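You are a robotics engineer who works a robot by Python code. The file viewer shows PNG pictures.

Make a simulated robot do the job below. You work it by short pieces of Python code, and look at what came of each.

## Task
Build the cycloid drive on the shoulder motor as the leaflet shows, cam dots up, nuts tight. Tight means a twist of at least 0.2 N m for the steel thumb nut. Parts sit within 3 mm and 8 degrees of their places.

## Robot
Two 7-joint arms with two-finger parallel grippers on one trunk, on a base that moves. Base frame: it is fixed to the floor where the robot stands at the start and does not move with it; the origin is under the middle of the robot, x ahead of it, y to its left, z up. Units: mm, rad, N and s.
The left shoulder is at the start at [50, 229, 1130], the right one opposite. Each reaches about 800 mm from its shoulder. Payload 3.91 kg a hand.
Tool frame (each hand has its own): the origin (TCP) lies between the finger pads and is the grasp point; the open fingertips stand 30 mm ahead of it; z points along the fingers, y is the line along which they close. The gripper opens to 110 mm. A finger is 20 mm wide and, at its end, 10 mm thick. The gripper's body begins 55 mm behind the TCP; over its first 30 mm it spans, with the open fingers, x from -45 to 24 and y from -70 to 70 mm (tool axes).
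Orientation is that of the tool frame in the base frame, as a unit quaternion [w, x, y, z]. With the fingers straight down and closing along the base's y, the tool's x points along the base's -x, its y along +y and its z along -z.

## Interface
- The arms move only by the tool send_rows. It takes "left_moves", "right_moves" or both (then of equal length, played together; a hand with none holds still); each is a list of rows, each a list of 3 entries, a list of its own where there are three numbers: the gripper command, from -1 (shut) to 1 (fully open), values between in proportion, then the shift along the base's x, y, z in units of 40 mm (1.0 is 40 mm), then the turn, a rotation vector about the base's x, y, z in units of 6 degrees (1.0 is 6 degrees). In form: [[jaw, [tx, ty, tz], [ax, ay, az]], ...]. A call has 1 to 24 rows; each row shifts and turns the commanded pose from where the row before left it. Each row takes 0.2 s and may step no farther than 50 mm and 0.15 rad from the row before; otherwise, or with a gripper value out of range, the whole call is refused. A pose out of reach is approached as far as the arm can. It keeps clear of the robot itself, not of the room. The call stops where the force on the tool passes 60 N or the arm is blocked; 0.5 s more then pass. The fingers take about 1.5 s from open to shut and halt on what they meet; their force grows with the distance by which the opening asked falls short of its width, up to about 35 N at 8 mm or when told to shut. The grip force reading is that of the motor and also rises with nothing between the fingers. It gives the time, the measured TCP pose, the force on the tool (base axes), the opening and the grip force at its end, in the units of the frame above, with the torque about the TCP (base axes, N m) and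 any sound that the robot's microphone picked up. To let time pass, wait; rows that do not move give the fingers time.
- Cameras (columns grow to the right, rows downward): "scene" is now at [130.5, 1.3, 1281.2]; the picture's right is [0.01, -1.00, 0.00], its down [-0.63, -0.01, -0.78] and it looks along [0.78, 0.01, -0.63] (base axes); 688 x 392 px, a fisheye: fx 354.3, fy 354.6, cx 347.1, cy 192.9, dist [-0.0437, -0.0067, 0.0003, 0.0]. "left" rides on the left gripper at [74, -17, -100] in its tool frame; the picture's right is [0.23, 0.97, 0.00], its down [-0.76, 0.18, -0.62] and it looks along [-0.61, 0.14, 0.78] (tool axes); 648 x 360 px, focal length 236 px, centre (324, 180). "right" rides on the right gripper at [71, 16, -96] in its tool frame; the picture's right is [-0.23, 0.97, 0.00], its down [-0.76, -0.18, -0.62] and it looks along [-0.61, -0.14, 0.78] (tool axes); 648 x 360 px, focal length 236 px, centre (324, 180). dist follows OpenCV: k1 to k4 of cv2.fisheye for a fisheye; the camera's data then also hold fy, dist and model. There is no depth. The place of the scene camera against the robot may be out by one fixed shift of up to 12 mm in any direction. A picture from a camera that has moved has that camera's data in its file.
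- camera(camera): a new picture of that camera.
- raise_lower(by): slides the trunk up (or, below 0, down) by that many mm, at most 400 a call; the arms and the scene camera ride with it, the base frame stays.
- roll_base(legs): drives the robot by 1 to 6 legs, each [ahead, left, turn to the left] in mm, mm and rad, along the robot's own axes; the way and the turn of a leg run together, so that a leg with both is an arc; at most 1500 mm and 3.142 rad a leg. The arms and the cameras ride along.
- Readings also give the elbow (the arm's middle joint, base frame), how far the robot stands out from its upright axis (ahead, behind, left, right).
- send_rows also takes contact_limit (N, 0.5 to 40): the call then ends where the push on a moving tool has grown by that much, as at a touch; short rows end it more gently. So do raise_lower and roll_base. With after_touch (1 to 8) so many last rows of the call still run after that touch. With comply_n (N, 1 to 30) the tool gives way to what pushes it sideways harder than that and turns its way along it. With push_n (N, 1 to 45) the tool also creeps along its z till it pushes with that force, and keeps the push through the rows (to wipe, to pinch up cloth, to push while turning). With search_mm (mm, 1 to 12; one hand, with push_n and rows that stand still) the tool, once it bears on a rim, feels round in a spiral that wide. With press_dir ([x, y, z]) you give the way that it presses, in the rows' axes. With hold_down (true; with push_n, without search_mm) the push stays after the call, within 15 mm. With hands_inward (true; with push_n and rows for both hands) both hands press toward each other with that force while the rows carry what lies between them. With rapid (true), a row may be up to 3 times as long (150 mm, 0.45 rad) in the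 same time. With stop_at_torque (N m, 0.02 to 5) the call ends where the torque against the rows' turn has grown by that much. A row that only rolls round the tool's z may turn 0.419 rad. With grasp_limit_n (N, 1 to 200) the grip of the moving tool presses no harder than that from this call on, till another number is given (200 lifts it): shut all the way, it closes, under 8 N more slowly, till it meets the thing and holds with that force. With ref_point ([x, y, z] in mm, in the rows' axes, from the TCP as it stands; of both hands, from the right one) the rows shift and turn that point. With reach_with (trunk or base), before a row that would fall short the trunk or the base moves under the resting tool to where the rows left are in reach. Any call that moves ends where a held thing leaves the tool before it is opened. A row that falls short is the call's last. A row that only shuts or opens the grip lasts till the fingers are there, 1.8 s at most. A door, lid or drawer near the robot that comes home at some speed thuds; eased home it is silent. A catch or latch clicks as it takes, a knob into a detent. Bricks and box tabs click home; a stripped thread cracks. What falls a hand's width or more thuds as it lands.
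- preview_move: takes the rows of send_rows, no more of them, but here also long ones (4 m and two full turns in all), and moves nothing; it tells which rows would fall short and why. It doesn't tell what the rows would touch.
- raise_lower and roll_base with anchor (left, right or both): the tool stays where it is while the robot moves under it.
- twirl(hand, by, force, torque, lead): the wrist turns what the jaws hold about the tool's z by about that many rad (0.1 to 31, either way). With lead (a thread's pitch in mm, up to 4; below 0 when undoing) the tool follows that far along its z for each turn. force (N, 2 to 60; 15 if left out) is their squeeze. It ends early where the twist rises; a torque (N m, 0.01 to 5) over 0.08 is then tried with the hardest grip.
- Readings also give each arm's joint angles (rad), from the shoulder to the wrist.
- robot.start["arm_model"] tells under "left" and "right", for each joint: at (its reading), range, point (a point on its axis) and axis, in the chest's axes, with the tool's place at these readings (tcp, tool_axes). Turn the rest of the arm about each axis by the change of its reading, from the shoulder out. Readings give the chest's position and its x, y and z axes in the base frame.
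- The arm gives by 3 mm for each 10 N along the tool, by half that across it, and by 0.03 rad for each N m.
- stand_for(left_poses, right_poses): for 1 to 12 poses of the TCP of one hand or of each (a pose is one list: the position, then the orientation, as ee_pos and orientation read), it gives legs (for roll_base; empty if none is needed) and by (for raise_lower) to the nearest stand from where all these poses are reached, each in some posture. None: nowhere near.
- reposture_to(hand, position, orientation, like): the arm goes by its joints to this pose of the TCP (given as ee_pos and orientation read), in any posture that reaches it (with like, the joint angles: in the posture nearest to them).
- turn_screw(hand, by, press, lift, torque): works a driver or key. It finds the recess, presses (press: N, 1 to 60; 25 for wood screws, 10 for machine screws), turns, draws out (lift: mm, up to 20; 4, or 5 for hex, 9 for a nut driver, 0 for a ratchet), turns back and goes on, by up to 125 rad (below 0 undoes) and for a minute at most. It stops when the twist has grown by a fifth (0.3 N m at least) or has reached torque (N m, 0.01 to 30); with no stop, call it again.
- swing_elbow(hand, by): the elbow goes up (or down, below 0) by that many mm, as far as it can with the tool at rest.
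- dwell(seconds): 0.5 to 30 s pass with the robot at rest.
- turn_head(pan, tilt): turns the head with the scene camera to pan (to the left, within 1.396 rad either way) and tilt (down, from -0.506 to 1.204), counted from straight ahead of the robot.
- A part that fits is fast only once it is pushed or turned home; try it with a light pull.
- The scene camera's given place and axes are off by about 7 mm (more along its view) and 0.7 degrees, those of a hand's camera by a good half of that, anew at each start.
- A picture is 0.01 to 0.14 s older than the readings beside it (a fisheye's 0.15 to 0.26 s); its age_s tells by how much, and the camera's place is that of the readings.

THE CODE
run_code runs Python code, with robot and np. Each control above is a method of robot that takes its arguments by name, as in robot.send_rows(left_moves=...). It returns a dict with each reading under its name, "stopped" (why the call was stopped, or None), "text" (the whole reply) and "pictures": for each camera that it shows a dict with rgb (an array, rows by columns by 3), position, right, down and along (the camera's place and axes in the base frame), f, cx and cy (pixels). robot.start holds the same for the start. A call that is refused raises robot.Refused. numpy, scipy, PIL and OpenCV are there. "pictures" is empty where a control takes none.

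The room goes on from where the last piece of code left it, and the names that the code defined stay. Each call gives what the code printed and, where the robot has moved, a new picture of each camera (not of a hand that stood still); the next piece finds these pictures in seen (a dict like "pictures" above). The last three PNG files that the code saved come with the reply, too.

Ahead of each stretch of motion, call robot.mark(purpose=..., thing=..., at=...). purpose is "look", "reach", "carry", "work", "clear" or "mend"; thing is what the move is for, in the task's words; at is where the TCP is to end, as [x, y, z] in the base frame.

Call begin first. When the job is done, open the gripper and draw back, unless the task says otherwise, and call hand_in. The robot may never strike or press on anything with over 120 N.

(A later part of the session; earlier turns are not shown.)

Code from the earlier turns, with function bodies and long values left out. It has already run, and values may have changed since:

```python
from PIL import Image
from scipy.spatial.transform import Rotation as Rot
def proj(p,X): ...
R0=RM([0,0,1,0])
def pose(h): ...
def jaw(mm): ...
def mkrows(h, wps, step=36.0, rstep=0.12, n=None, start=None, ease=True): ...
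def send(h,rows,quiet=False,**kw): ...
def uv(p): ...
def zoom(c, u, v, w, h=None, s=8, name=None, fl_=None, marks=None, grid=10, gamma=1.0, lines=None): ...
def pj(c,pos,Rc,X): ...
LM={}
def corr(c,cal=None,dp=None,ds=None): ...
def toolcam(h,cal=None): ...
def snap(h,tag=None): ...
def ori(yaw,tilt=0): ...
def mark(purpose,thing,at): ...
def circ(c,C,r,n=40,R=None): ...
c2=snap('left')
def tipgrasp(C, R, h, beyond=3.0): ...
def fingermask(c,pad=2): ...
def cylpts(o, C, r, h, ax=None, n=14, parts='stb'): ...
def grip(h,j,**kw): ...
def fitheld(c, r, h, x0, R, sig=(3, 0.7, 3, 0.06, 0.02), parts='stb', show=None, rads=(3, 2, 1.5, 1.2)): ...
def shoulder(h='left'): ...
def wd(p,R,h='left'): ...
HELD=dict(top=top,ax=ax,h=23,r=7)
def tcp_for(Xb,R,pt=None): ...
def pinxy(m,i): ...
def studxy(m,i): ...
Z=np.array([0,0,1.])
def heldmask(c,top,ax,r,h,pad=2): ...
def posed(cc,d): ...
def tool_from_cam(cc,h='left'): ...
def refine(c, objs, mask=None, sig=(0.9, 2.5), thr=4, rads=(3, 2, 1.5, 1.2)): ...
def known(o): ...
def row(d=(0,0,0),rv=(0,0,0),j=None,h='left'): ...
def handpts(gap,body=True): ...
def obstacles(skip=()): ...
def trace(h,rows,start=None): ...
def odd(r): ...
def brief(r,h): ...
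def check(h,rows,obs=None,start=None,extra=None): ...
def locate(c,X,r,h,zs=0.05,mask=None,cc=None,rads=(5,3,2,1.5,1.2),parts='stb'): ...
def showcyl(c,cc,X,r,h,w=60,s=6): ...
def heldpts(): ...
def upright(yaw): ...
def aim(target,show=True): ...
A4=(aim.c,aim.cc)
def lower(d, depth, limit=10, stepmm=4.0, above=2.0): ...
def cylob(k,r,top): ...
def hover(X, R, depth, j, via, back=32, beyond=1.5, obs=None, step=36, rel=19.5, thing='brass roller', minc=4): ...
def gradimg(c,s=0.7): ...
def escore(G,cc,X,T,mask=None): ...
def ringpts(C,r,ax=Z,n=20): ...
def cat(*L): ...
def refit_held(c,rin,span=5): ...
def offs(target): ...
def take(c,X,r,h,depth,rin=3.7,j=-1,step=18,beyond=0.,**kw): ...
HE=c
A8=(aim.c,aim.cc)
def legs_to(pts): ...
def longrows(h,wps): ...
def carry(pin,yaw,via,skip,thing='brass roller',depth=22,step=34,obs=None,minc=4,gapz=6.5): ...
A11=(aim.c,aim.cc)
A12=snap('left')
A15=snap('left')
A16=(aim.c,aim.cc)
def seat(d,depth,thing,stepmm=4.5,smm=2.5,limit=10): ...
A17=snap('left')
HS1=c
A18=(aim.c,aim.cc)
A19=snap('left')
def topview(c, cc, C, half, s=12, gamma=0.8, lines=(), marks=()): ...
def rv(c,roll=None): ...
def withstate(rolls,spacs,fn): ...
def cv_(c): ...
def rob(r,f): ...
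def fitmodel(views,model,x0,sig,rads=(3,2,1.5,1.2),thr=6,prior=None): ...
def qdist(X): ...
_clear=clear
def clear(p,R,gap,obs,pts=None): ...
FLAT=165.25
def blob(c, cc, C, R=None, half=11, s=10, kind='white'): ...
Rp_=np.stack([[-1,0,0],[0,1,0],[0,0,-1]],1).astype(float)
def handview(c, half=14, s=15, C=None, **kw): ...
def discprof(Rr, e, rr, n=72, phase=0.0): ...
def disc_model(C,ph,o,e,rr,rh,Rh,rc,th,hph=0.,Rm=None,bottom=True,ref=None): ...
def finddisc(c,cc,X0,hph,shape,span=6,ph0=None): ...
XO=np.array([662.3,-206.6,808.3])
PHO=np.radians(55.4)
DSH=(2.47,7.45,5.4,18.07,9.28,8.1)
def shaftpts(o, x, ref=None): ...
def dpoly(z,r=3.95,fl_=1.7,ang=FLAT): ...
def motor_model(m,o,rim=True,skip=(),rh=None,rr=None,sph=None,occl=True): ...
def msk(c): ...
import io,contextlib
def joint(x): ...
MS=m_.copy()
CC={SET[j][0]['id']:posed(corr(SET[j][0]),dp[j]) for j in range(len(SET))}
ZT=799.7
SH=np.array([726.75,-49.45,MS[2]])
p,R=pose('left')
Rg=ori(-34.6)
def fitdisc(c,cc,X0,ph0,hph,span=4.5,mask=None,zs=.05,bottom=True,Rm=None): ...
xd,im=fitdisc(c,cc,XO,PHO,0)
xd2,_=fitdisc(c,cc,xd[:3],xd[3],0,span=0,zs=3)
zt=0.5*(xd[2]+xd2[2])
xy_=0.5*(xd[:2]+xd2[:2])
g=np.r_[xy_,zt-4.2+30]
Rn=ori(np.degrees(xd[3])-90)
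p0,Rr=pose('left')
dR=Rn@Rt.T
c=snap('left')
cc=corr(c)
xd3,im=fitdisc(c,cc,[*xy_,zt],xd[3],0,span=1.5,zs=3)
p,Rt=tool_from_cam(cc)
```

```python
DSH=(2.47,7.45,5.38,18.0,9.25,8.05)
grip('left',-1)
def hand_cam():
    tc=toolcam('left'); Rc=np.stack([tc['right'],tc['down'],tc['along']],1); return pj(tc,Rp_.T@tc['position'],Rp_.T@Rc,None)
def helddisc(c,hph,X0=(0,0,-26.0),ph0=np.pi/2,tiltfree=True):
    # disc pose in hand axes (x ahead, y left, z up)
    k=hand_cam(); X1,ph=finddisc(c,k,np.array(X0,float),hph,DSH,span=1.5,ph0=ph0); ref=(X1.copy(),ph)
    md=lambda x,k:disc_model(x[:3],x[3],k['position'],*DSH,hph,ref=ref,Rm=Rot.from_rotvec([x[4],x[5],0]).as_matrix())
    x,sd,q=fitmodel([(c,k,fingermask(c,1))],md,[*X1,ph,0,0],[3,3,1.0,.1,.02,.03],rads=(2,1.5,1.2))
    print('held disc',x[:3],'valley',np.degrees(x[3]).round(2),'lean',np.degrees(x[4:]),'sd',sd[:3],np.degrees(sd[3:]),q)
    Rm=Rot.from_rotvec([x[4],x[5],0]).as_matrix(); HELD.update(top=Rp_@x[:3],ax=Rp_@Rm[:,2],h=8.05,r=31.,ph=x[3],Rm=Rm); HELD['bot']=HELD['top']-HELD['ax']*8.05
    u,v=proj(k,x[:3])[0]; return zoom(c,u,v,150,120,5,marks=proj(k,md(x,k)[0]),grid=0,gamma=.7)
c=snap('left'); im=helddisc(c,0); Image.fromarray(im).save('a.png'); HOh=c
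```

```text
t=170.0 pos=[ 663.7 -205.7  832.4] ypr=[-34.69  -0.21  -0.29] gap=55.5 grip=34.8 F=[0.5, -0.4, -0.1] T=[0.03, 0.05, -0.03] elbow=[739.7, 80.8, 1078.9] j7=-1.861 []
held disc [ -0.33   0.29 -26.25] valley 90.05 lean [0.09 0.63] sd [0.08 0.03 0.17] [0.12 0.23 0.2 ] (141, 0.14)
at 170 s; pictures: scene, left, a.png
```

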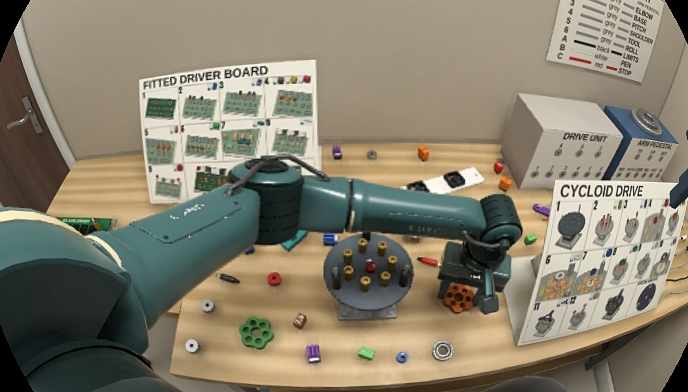

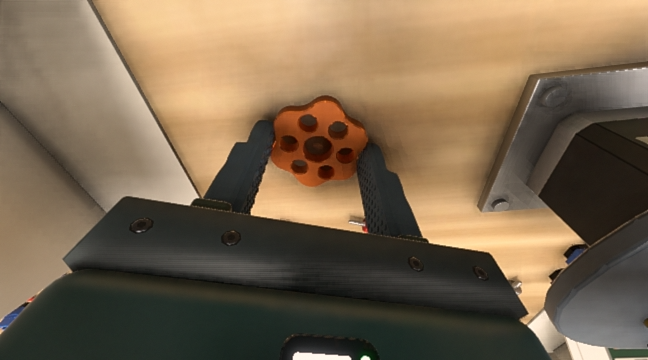

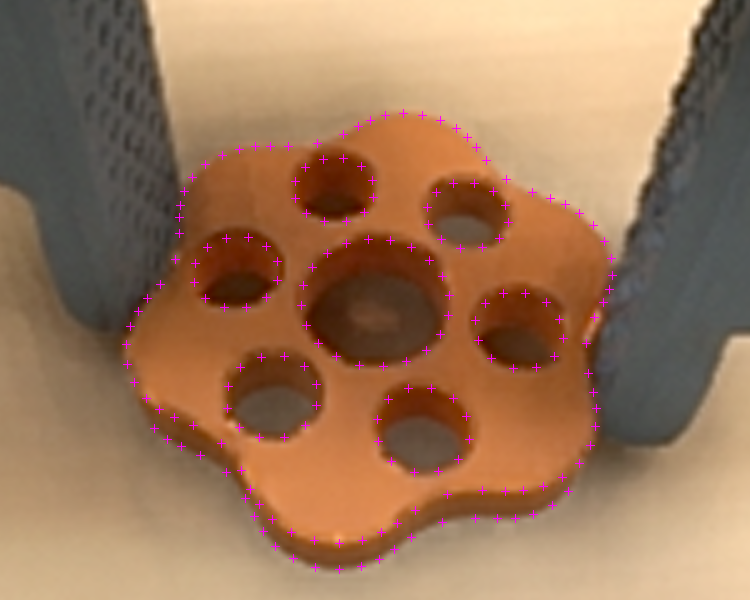

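```python
def dirv(a): return np.array([np.cos(np.radians(a)),np.sin(np.radians(a)),0])
CEN=np.array([MS[0],MS[1],MS[2]])
def upright(yaw):
    R=ori(yaw); a=R@HELD['ax']; return Rot.align_vectors([Z],[a])[0].as_matrix()@R
HELD['ax']=np.array([0,0,-1.]); HELD['bot']=HELD['top']-HELD['ax']*8.05
p,R=pose('left'); b0=p+R@HELD['bot']; pin=CEN+2.5*dirv(255.24)+Z*24; yawP=75.24-np.degrees(HELD['ph'])
d=carry(pin,yawP,[(b0+[4,16,60],ori(-33)),(np.array([672,-175,930]),ori(-28)),(np.array([690,-135,957]),ori(-22)),(np.array([724,-56,957]),ori(yawP))],['shaft'],thing='orange disc',depth=3,minc=3,gapz=5,step=30)
im=helddisc(aim.c,0,X0=Rp_.T@HELD['top']); Image.fromarray(im).save('a.png'); d=offs(pin)
p,R=tool_from_cam(aim.cc); w=R@Rp_@dirv(np.degrees(HELD['ph'])); print('valley world',np.degrees(np.arctan2(w[1],w[0])),'lean',np.degrees(R@HELD['ax'])[:2])
```

```text
at seat (2.3, 'p3') every row is in reach
rows 12 min clearance (6.0, 'p1') at row 11.5 wrist dist 369 510
t=172.9 pos=[727.9 -52.6 956.1] ypr=[-14.59   0.13   0.1 ] gap=55.5 grip=34.4 F=[-0.1, 0.2, 0.5] T=[0.02, -0.01, 0.01] elbow=[812.7, 234.0, 1124.8] j7=-1.468 []
pose shift [ 0.97 -0.91 -1.48  0.63  0.99 -1.28] n 124 med 0.23664299476715978
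offset to target [ 0.37  0.6  -5.7 ] lean [ 0.06 -0.17]
held disc [ -0.6    0.27 -25.68] valley 90.29 lean [0.47 0.46] sd [0.08 0.03 0.17] [0.11 0.25 0.21] (152, 0.18)
offset [ 0.68  0.46 -6.28]
valley world 75.56628652988886 lean [ 0.38 -0.74]
at 173 s; pictures: scene, left, b.png, a.png
```

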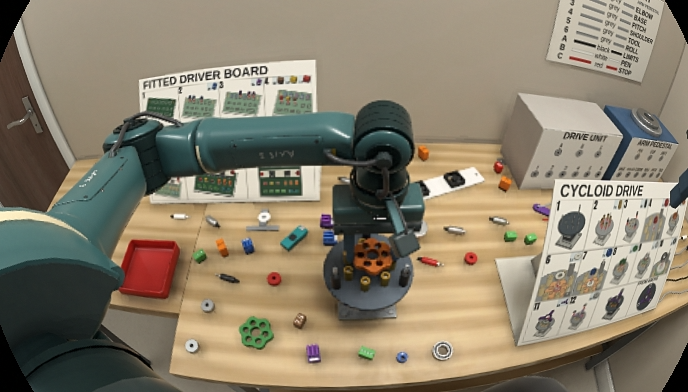

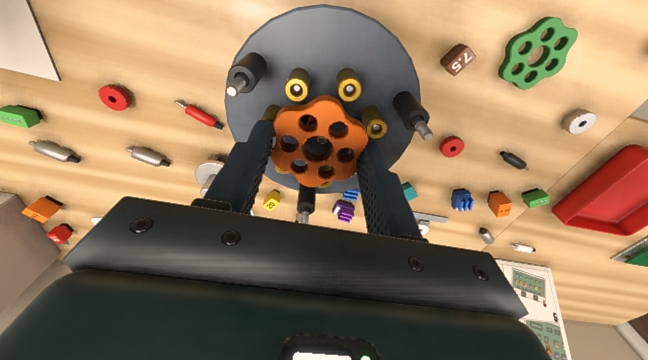

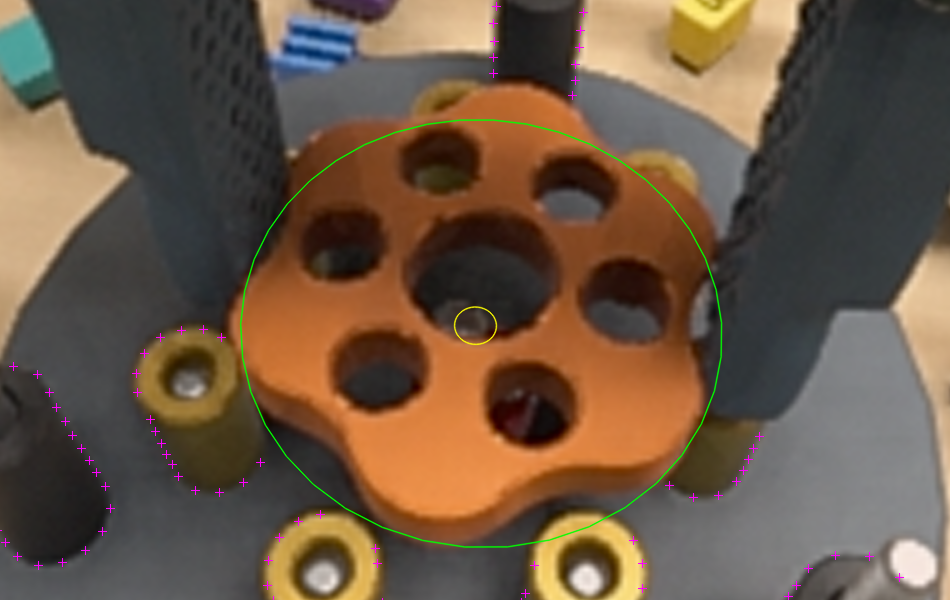

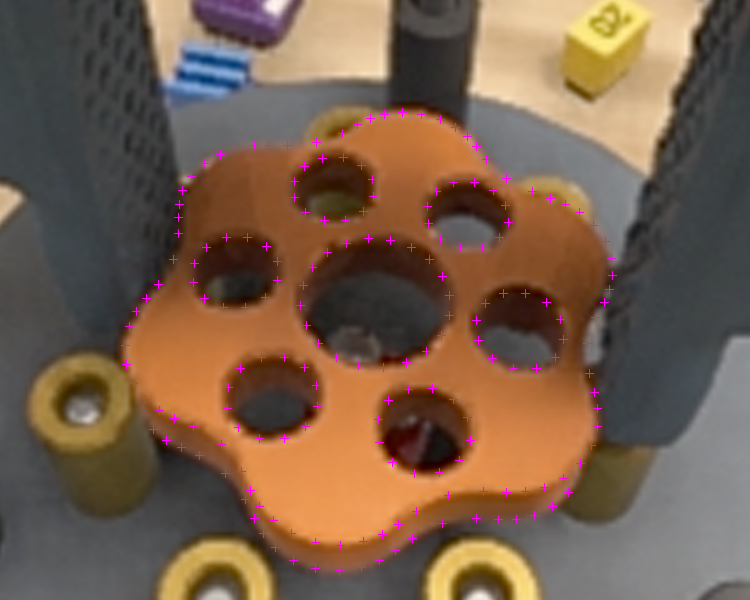

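```python
AO=(aim.c,aim.cc)
d=np.array([0.52,0.52,-6.0]); mark('work','orange disc',pose('left')[0]+d-Z*4)
p0=pose('left')[0]
send('left',[row([d[0],d[1],-3.5],[0,0,-0.2])]+[row([0,0,-1.3])]*5+[row()],contact_limit=4); print(pose('left')[0]-p0)
d=aim(pin); im=helddisc(aim.c,0,X0=Rp_.T@HELD['top']); Image.fromarray(im).save('a.png'); d=offs(pin)
```

```text
t=174.5 pos=[727.9 -52.5 950. ] ypr=[-15.17   0.11  -0.02] gap=55.5 grip=34.8 F=[1.4, 0.3, 0.2] T=[-0.01, 0.03, 0.01] elbow=[812.9, 236.8, 1124.5] j7=-1.48 ["stopped in row 6 (left hand): the force on the tool changed by as much as was asked; the commanded pose now lies on the row's line, as far along as the tool got"]
[ 0.   0.1 -6.1]
pose shift [ 0.16 -0.67 -1.25 -0.09  0.15 -0.04] n 126 med 0.23463493028983595
offset to target [ 0.44  0.59 -0.13] lean [ 0.35 -0.89]
held disc [ -0.67   0.25 -25.5 ] valley 90.21 lean [0.19 0.4 ] sd [0.08 0.03 0.17] [0.11 0.24 0.2 ] (157, 0.18)
offset [ 0.53  0.63 -0.31]
at 174 s; pictures: scene, left, a.png
```

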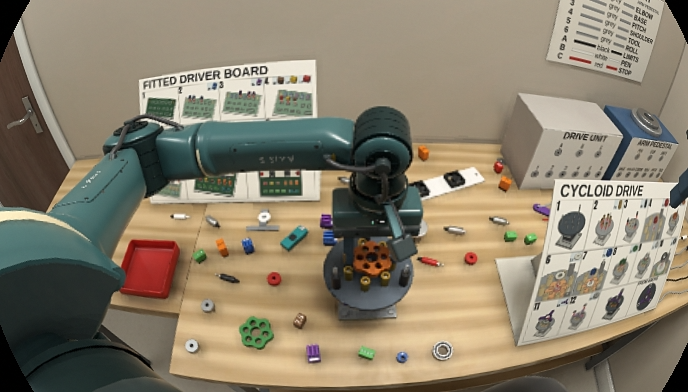

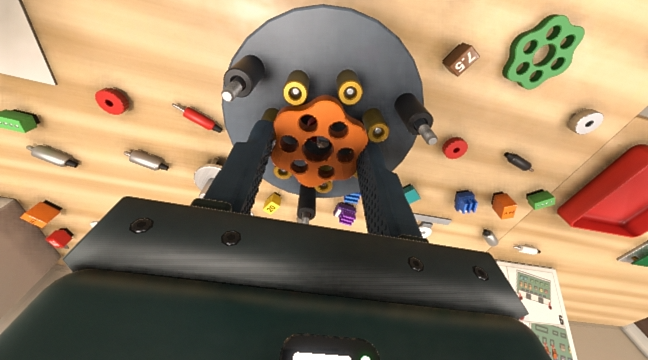

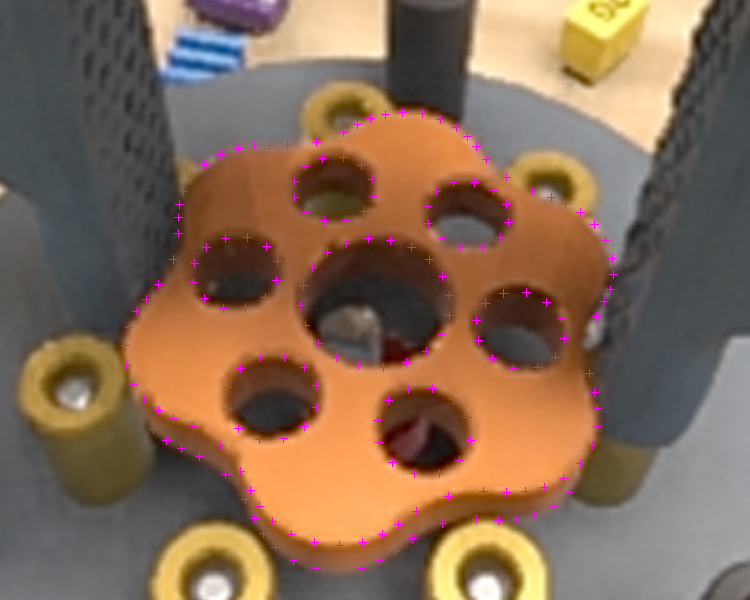

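```python
p0=pose('left')[0]
send('left',[row([0.7,0.8,0]),row()]+[row([0,0,-1.2])]*4+[row()],contact_limit=5); print(pose('left')[0]-p0)
d=aim(pin); im=helddisc(aim.c,0,X0=Rp_.T@HELD['top']); Image.fromarray(im).save('a.png'); d=offs(pin)
```

```text
t=176.1 pos=[727.2 -53.4 947. ] ypr=[-15.17  -0.02  -0.11] gap=55.5 grip=34.8 F=[-0.3, 0.0, 2.2] T=[-0.08, -0.01, 0.01] elbow=[811.9, 235.5, 1121.2] j7=-1.484 []
[-0.7 -0.9 -3. ]
pose shift [-0.03  0.45  0.19  2.84  0.14  0.11] n 126 med 0.2317420259447005
offset to target [ 0.24 -0.08  2.55] lean [ 0.3  -0.37]
held disc [ -0.57   0.28 -25.71] valley 90.26 lean [0.56 0.42] sd [0.09 0.03 0.17] [0.11 0.24 0.21] (150, 0.18)
offset [ 0.12 -0.13  2.76]
at 176 s; pictures: scene, a.png
```

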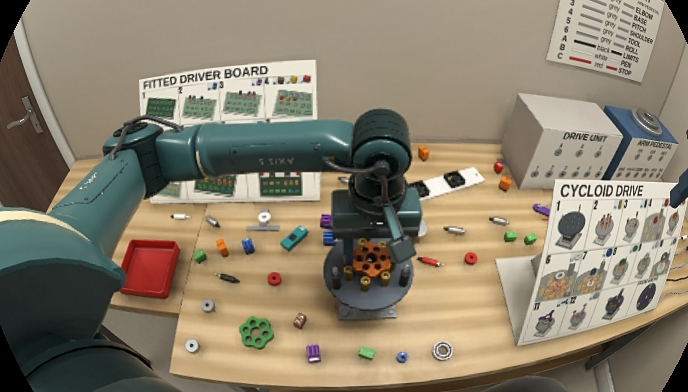

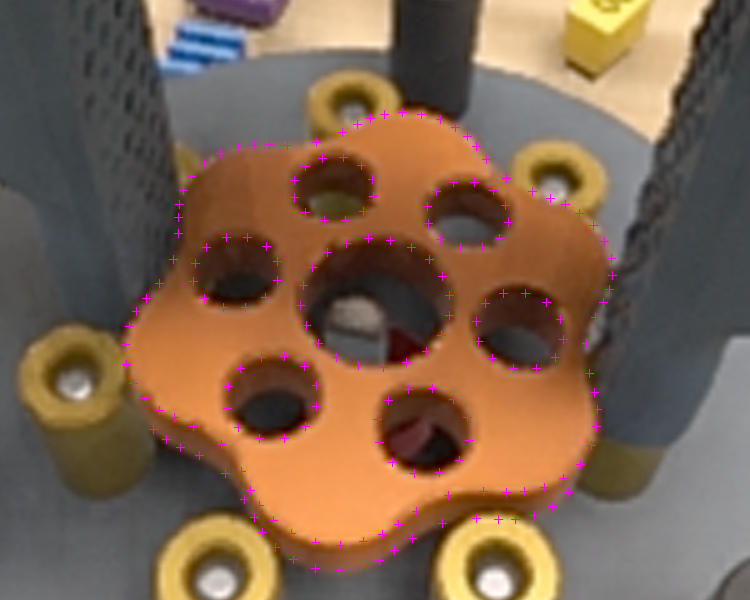

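```python
mark('clear','orange disc',pose('left')[0])
send('left',[row(j=jaw(63)),row(j=jaw(63))])
c=snap('left'); cc=refine(c,lambda o:motor_model(MS,o),rads=(3,2,1.5),sig=(1,2)); DO=(c,cc)
u,v=proj(cc,CEN+Z*10)[0]
zoom(c,u,v,150,120,6,'a.png',gamma=.6,grid=0,marks=proj(cc,disc_model(CEN+2.5*dirv(255.24)+Z*8.05,np.radians(75.24),cc['position'],*DSH,0,bottom=False)[0][::2]))
```

```text
t=176.8 pos=[726.9 -53.6 946.7] ypr=[-15.17   0.     0.  ] gap=63.3 grip=0.2 F=[-0.3, -0.9, 5.4] T=[-0.01, 0.0, -0.01] elbow=[813.8, 236.7, 1123.6] j7=-1.482 []
pose shift [ 0.69 -0.87 -1.37  1.03  0.15 -2.89] n 209 med 0.25194558239159043
at 177 s; pictures: scene, left, a.png
```

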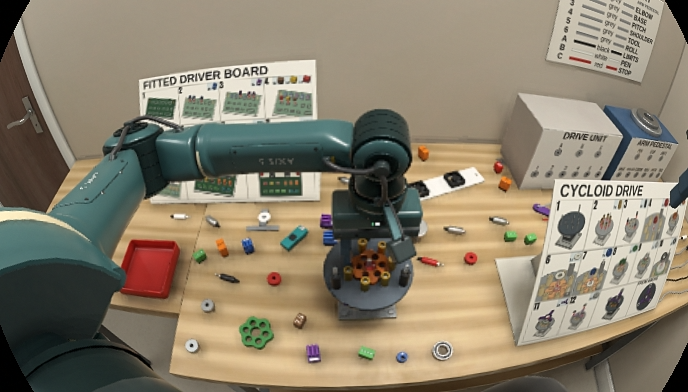

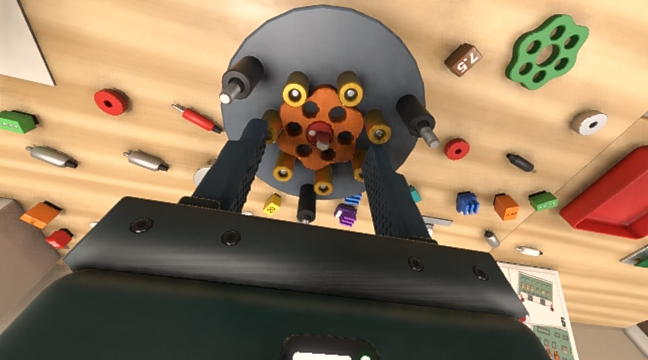

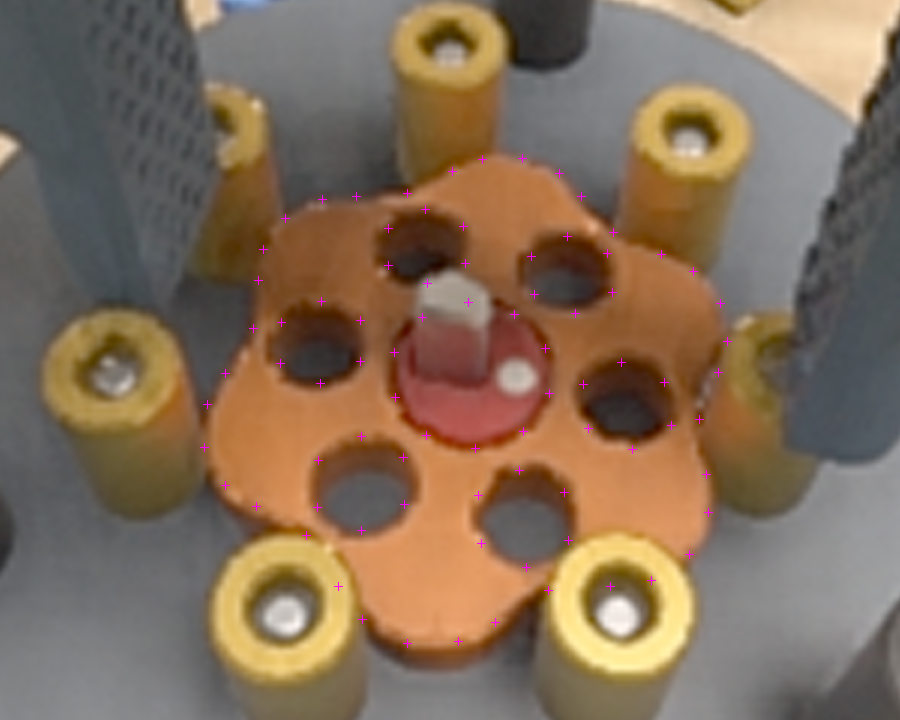

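```python
BURIED=True
vw=[(c_,CC.get(c_['id'],corr(c_)),fingermask(c_)) for c_ in(HE,HS1,A4[0],A8[0],A11[0],A12,A15,A19,c2)]
def wmodel(x,k): return cat(cylpts(k['position'],x[:3],x[3],x[4],parts='tb'),ringpts(x[:3],x[5],n=12))
xW,sd,q=fitmodel(vw,wmodel,[953.5,101,808,12,2.5,4.3],[3,3,3,2,1.5,1],rads=(4,3,2,1.5)); print(xW,sd,q,uv(xW))
ims=[]
for c_,k,m in(vw[0],vw[1],vw[8]):
    u,v=proj(k,xW[:3])[0]; ims.append(zoom(c_,u,v-8,75,75,7,lines=[circ(k,xW[:3],xW[3]),circ(k,xW[:3]-Z*xW[4],xW[3])],grid=0,gamma=1.2))
Image.fromarray(np.hstack(ims)).save('a.png')
```

```text
[952.18 100.17 809.6   13.01   1.29   3.92] [0.07 0.04 0.08 0.04 0.14 0.05] (319, 0.31) [895.6  338.52]
at 177 s; pictures: a.png
```

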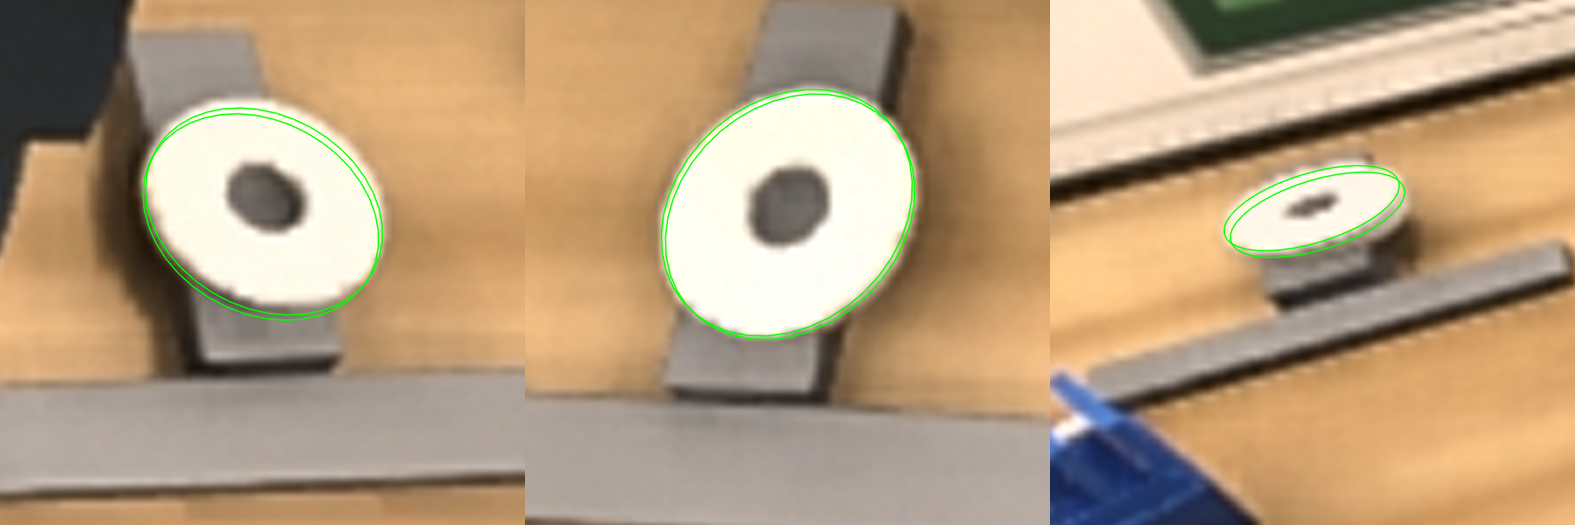

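```python
XW=np.array([952.3,100.3,810.]); print([(yaw,clear(tipgrasp(CEN,ori(yaw),CEN[2]+9),ori(yaw),30,obstacles(['plate','shaft']))[0]) for yaw in range(-60,31,6)])
p,R=pose('left'); Rg=ori(-14.7); g=tipgrasp(XW,Rg,XW[2]-4.5)
c=hover(XW,Rg,4.5,39,[(p+[0,0,42],R,jaw(63)),(np.array([880,60,975]),Rg,jaw(39)),(g+[-4,-2,65],Rg,None)],back=26,minc=1.5,thing='white washer',rel=None)
cc=corr(c); vw2=[(c,cc,fingermask(c))]
xW,sd,q=fitmodel(vw2+vw[:2],wmodel,[*XW,13,2.5,4.2],[3,3,3,2,1.5,1],rads=(4,3,2,1.5)); print(xW,sd,q)
u,v=proj(cc,xW[:3])[0]; zoom(c,u,v,80,80,7,'a.png',lines=[circ(cc,xW[:3],xW[3]),circ(cc,xW[:3]-Z*xW[4],xW[3])],grid=0,gamma=1.5)
```

```text
[(-60, 1.6), (-54, 2.5), (-48, 1.7), (-42, 1.7), (-36, 1.6), (-30, 2.2), (-24, 2.0), (-18, 1.6), (-12, 1.6), (-6, 1.9), (0, 2.3), (6, 1.6), (12, 1.7), (18, 1.7), (24, 2.5), (30, 1.7)]
rows 11 min clearance (18.5, 's3') at row 2.0 wrist dist 367 488
at grasp (41.6, 'leaflet2') every row is in reach
t=179.7 pos=[952.8 102.  859. ] ypr=[-14.7    0.34  -0.04] gap=39.4 grip=0.1 F=[-0.7, 0.1, -0.8] T=[-0.01, 0.0, -0.01] elbow=[800.2, 343.8, 1130.0] j7=-2.332 []
[952.38 100.22 810.91  12.89   0.4    4.19] [0.07 0.05 0.17 0.06 0.29 0.06] (115, 0.36)
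at 180 s; pictures: scene, left, a.png
```

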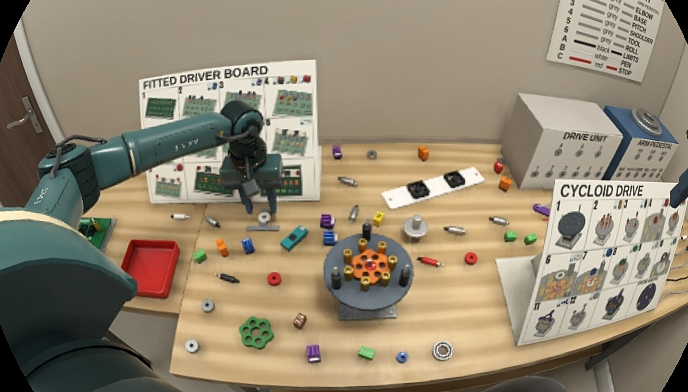

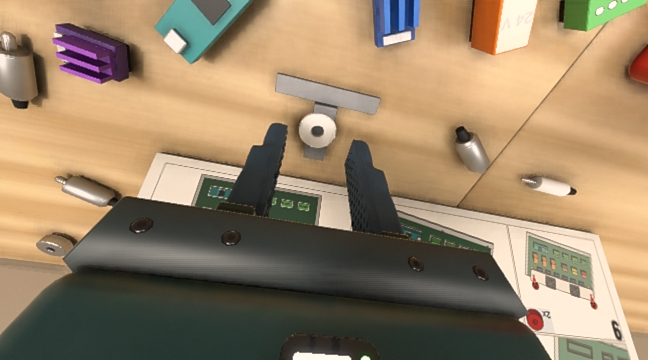

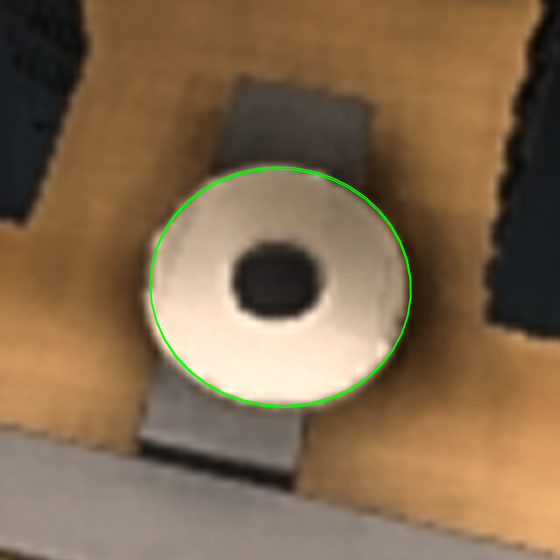

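```python
HW=c
rings=lambda x,k: cat(ringpts(x[:3],x[3],n=32),ringpts(x[:3],x[4],n=16))
x,sd,q=fitmodel(vw2,rings,[*xW[:2],810.4,13,4.3],[3,3,.05,1,1],rads=(3,2,1.5)); print(x,q)
p,Rt=tool_from_cam(cc); g=tipgrasp(x[:3],Rt,810.4-4.3); p0,_=pose('left')
send('left',mkrows('left',[(p0+g-p,None,None)],step=16)+[row(),row(j=-1)])
c=snap('left'); p1,R1=tool_from_cam(corr(c)); t0=0.5*(R1.T@(x[:3]-p1)+Rt.T@(x[:3]-g)); print(t0)
def heldrings(c,t0,r,rin,zs=.05):
    k=hand_cam(); X0=Rp_.T@t0
    def md(x,k):
        a=ringpts(x[:3],x[3],n=32); keep=np.abs(np.sin(np.linspace(0,2*np.pi,32,endpoint=False)))<0.8
        return cat((a[0][keep],a[1][keep]),ringpts(x[:3],x[4],n=16))
    x,sd,q=fitmodel([(c,k,None)],md,[X0[0],0.15,X0[2],r,rin],[3,.5,zs,.3,.5],rads=(3,2,1.5,1.2)); print('held',x,q)
    u,v=proj(k,x[:3])[0]; return Rp_@x[:3],zoom(c,u,v,80,70,6,lines=[circ(k,x[:3],x[3]),circ(k,x[:3],x[4])],grid=0)
top,im=heldrings(c,t0,13,4.3); Image.fromarray(im).save('a.png')
HELD.update(top=top,ax=np.array([0,0,-1.]),h=3.,r=13.); HELD['bot']=top+[0,0,3]
p,R=pose('left'); b0=p+R@HELD['bot']; pin=SH+Z*23.7
d=carry(pin,-28,[(b0+[-10,-4,60],R),(np.array([800,15,935]),ori(-24)),(np.array([745,-32,930]),ori(-28))],['shaft'],thing='white washer',depth=13,minc=2.5,gapz=5.5)
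```

```text
[952.61 100.6  810.4   13.02   4.32] (48, 0.13)
t=181.3 pos=[952.8 101.1 835.3] ypr=[-14.7    0.34  -0.04] gap=24.9 grip=34.9 F=[-0.6, -0.5, 0.0] T=[-0.03, 0.01, -0.02] elbow=[797.1, 338.6, 1121.8] j7=-2.337 []
[-1.15 -0.26 25.77]
held [  0.71   0.14 -25.77  13.1    4.23] (31, 0.07)
at seat (1.9, 'p3') every row is in reach
rows 11 min clearance (9.2, 'p6') at row 10.0 wrist dist 365 493
t=183.9 pos=[724.  -49.1 950.1] ypr=[-27.65  -0.3   -0.28] gap=24.9 grip=34.7 F=[0.1, 0.6, 0.4] T=[0.03, -0.02, -0.03] elbow=[813.5, 237.0, 1122.8] j7=-1.691 []
pose shift [ 0.76 -0.59  0.77  2.25 -0.7   0.27] n 153 med 0.2573875360057829
offset to target [ 1.47  1.3  -5.56] lean [-0.25  0.23]
at 184 s; pictures: scene, left, a.png, b.png
```

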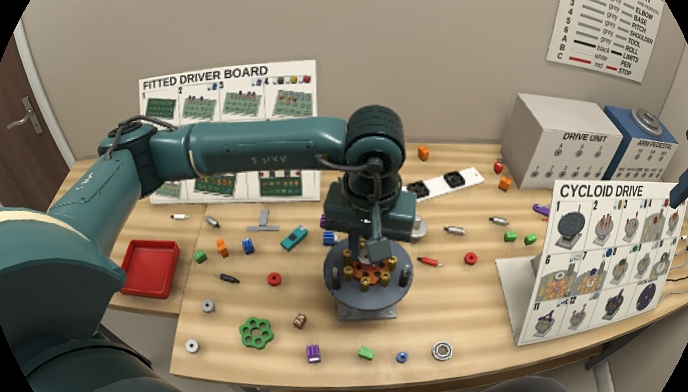

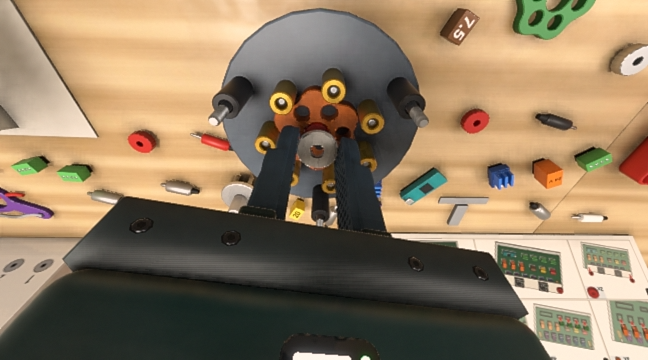

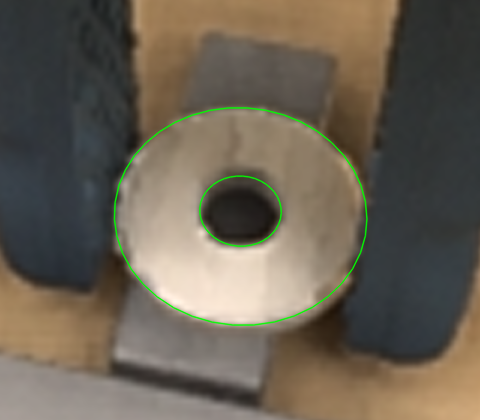

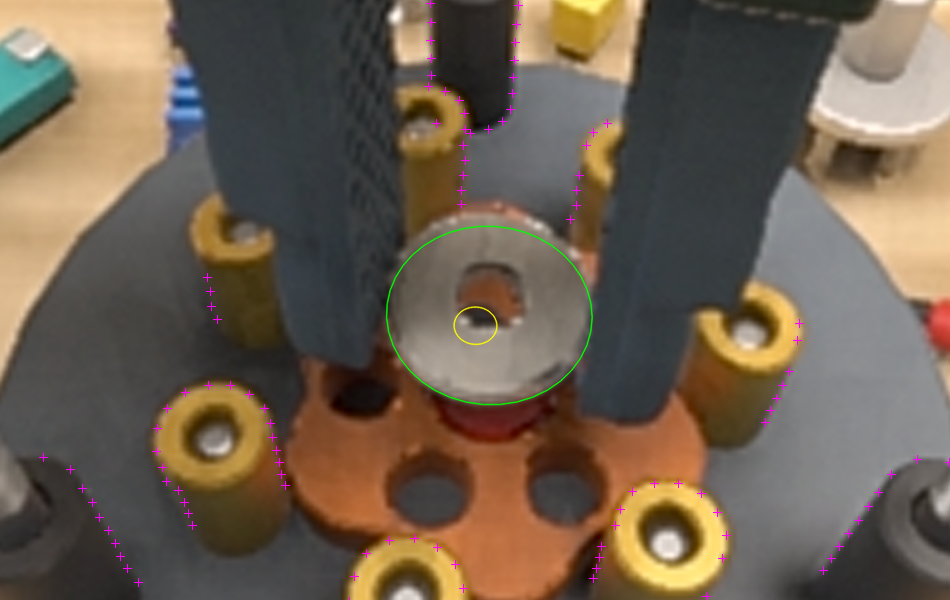

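```python
top,im=heldrings(aim.c,HELD['top'],13,4.3); HELD['top']=top; HELD['bot']=top+[0,0,3]; d=offs(pin)
mark('work','white washer',pose('left')[0]+d-Z*13)
dep=lower(d,13.,limit=6,stepmm=2.5,above=1.5)
c=snap('left'); zoom(c,320,145,110,90,6,'a.png',gamma=.7,grid=0)
```

```text
held [  0.94   0.13 -25.77  13.25   4.42] (29, 0.2)
offset [ 1.27  1.42 -5.56]
t=185.7 pos=[728.  -48.6 932.2] ypr=[-27.66  -0.36  -0.03] gap=24.9 grip=34.6 F=[0.0, -3.3, 2.2] T=[-0.08, -0.02, 0.01] elbow=[810.6, 239.9, 1116.2] j7=-1.703 []
moved [  4.    0.5 -17.9] depth 12.3 of 13.0
at 186 s; pictures: scene, left, a.png
```

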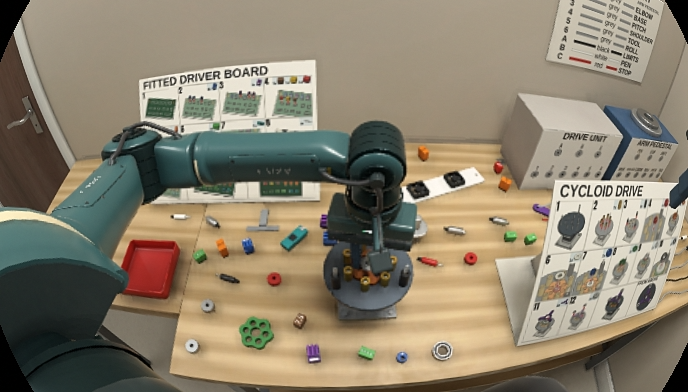

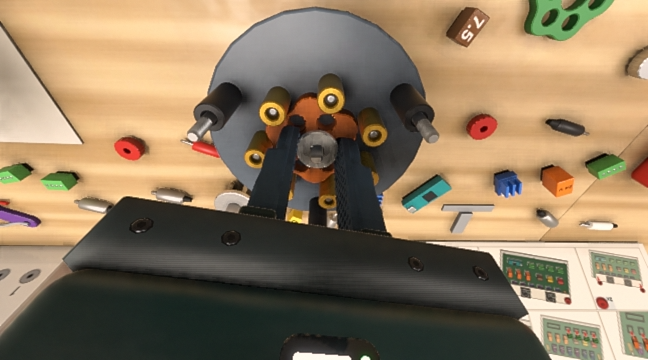

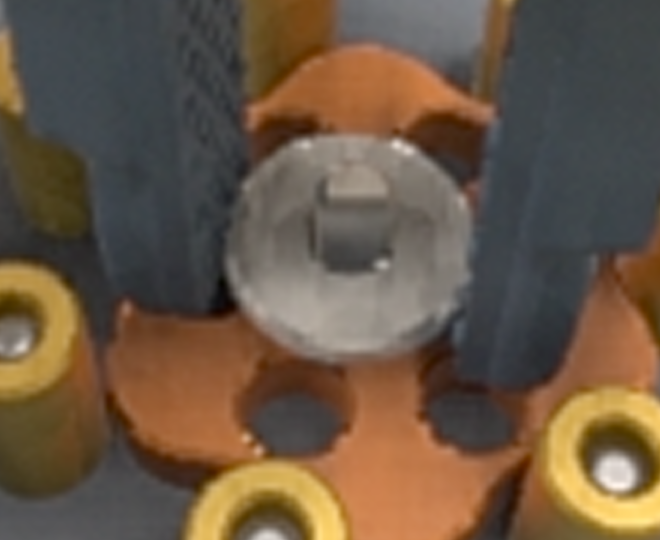

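```python
XB=np.array([592.8,-67.7,ZT+8.9]); Rg=ori(-8); g=tipgrasp(XB,Rg,ZT+1.9)
mark('clear','white washer',pose('left')[0]+Z*55); grip('left',jaw(30),quiet=True)
c=snap('left'); im0=zoom(c,320,145,90,80,6,gamma=.7,grid=0)
p,R=pose('left')
c=hover(XB,Rg,7,31,[(p+[0,0,52],R,None),(np.array([625,-62,984]),ori(-14),jaw(31)),(g+[-4,0,85],Rg,None)],back=30,minc=1.0,thing='blue cam',rel=None)
x,cc=locate(c,XB,9,8.9); dt=blob(c,cc,x); print('dot',dt,np.degrees(np.arctan2(dt[1],dt[0])),np.hypot(*dt))
Image.fromarray(np.hstack([im0,topview(c,cc,x,16,15,marks=[x,x+[*dt,0]])])).save('a.png')
```

```text
rows 8 min clearance (13.0, 's2') at row 1.5 wrist dist 330 366
at grasp (13.9, 'plate') every row is in reach
t=188.7 pos=[591.  -67.1 860.3] ypr=[-8.26  0.45 -0.15] gap=30.8 grip=0.0 F=[0.4, -1.8, 0.9] T=[-0.02, 0.0, 0.0] elbow=[775.6, 170.7, 1065.8] j7=-1.0 []
located [593.23 -67.82 808.58] off [ 0.43 -0.12 -0.02] sd [0.07 0.04] (56, 0.26)
dot [ 5.26 -2.03] -21.074818714824747 5.633214041765563
at 189 s; pictures: scene, left, a.png
```

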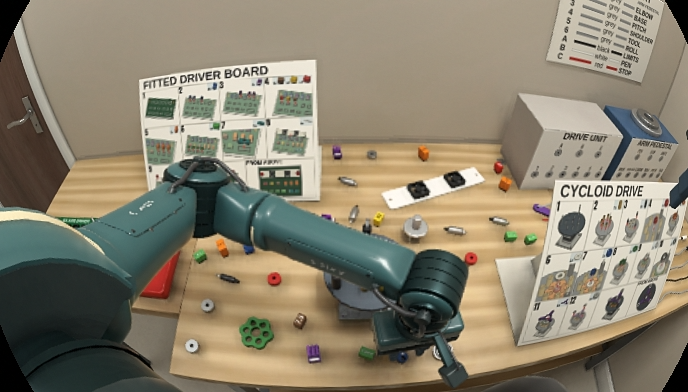

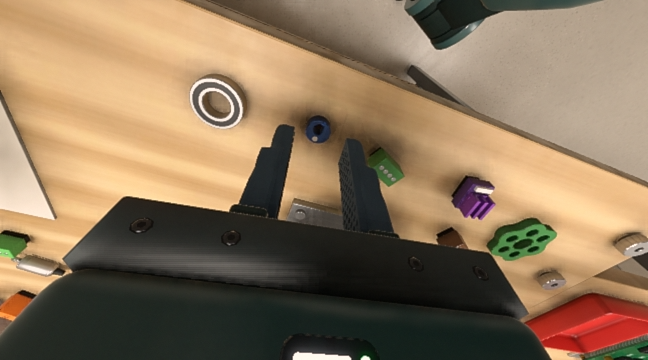

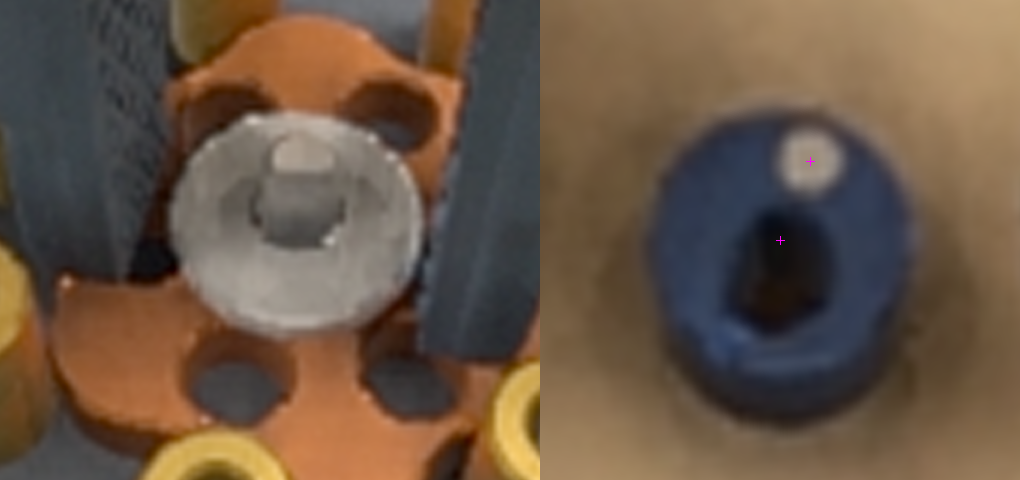

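```python
HB=c; pH,RH=tool_from_cam(cc); angB=[np.degrees(np.arctan2(dt[1],dt[0]))]
for c_ in(A19,A18[0],c2,A16[0],A17):
    k=CC.get(c_['id'],corr(c_))
    try:
        with contextlib.redirect_stdout(io.StringIO()): x_,_=locate(c_,XB,9,8.9,cc=k)
        d_=blob(c_,k,x_); print(c_['id'],x_,round(np.degrees(np.arctan2(d_[1],d_[0])),1),np.hypot(*d_).round(2))
    except Exception as ex: print(ex)
take(c,x,9,8.9,7.0,rin=0)
c=take.c; HBh=c; dt=blob(c,toolcam('left'),HELD['top'],Rp_); print('dot in hand',dt,np.degrees(np.arctan2(dt[1],dt[0])),'expected',angB[0]-np.degrees(np.arctan2(-RH[1,0],-RH[0,0])))
Ch=Rp_.T@HELD['top']
Image.fromarray(handview(c,gamma=.55,marks=[Ch,Ch+[*dt,0]],lines=[ringpts(Ch,9,n=60)[0]])).save('b.png')
```

```text
59 [593.05 -67.37 808.59] -24.6 5.33
58 [593.19 -67.02 808.6 ] -24.2 5.33
10 [592.34 -67.91 808.58] -26.5 5.62
numpy/_core/fromnumeric.py:3860: RuntimeWarning: Mean of empty slice.
  return _methods._mean(a, axis=axis, dtype=dtype,
numpy/_core/_methods.py:144: RuntimeWarning: invalid value encountered in scalar divide
  ret = ret.dtype.type(ret / rcount)
index -1 is out of bounds for axis 0 with size 0
index -1 is out of bounds for axis 0 with size 0
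located [593.24 -67.82 808.56] off [ 0.01  0.   -0.02] sd [0.07 0.04] (56, 0.27)
t=190.2 pos=[593.5 -67.5 831.5] ypr=[-8.15  0.34 -0.02] gap=16.8 grip=35.3 F=[0.4, -0.1, 0.3] T=[0.02, -0.01, 0.02] elbow=[771.1, 173.9, 1057.7] j7=-1.026 []
held bottom [ 0.22  0.21 31.96] x [-0.51  0.2   0.  ] (23, 0.18)
dot in hand [ 5.78 -1.  ] -9.81923832881393 expected -12.818620028929612
at 190 s; pictures: scene, left, a.png, b.png
```

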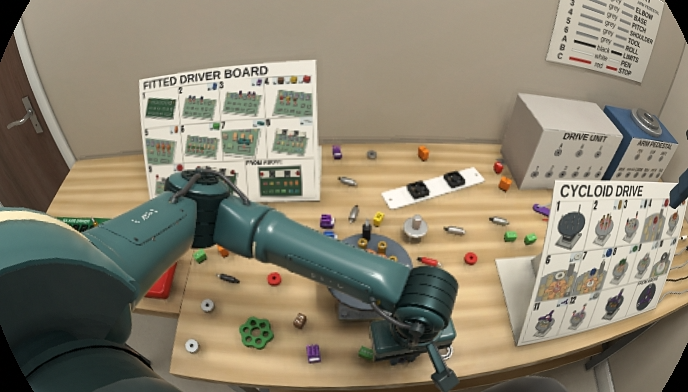

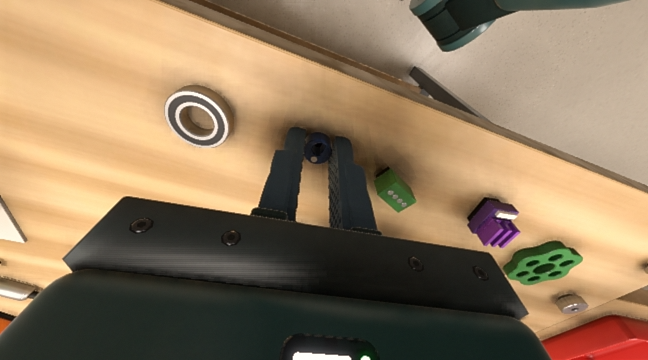

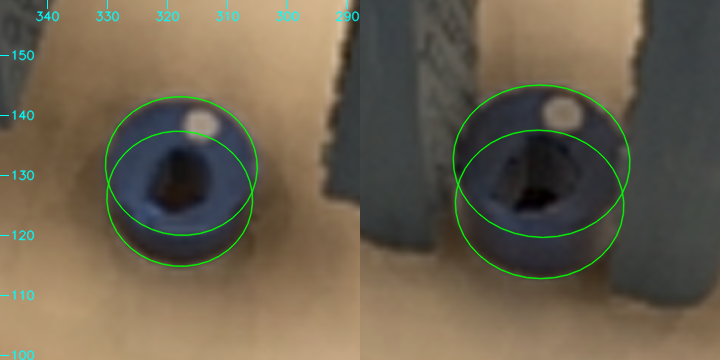

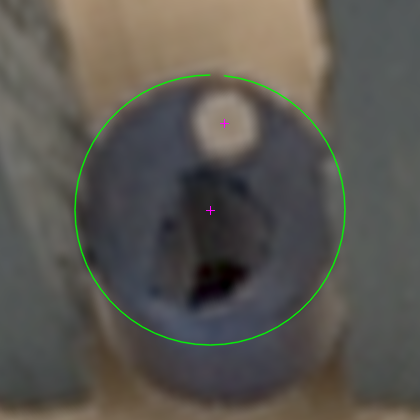

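```python
dang=-12.3; dtool=Rp_@dirv(dang); HELD['ax']=np.array([0,0,-1.]); HELD['top'][0]-=0.15
HELD['bot']=HELD['top']-HELD['ax']*8.9-2.5*dtool; yawP=FLAT-90-dang; print(yawP)
p,R=pose('left'); b0=p+R@HELD['bot']; pin=SH+Z*23.7
d=carry(pin,yawP,[(b0+[-2,0,70],ori(-4)),(np.array([630,-58,940]),ori(30)),(np.array([705,-50,950]),ori(75))],['shaft'],thing='blue cam',depth=12,minc=3,gapz=5.5,step=36)
c=aim.c; b_=HELD['bot'].copy(); im=refit_held(c,0,span=1.5); dt=blob(c,toolcam('left'),HELD['top'],Rp_); print('dot in hand',dt,np.degrees(np.arctan2(dt[1]-.05,dt[0]-.3)))
Ch=Rp_.T@HELD['top']; Image.fromarray(handview(c,gamma=.55,s=20,marks=[Ch,Ch+[*dt,0]],lines=[ringpts(Ch,9,n=60)[0]])).save('a.png')
p,R=tool_from_cam(aim.cc); w=R@dtool; print('dot world',np.degrees(np.arctan2(w[1],w[0]))%360)
```

```text
87.55
at seat (4.4, 'p1') every row is in reach
rows 17 min clearance (12.5, 'p6') at row 16.5 wrist dist 331 376
t=194.0 pos=[728.  -47.3 951.7] ypr=[87.57 -0.24  0.25] gap=16.8 grip=35.0 F=[-0.2, 0.4, -0.1] T=[-0.01, 0.03, -0.02] elbow=[808.9, 240.1, 1108.0] j7=0.288 []
pose shift [-1.42  0.33 -2.06 -0.12  0.73 -1.46] n 141 med 0.2829978122767802
offset to target [ 0.35 -0.38 -4.85] lean [ 0.26 -0.19]
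held bottom [ 0.09  0.3  31.96] x [0.04 0.3  0.  ] (23, 0.16)
dot in hand [ 5.59 -1.16] -12.840124457852385
dot world 75.0088228877128
at 194 s; pictures: scene, left, b.png, a.png
```

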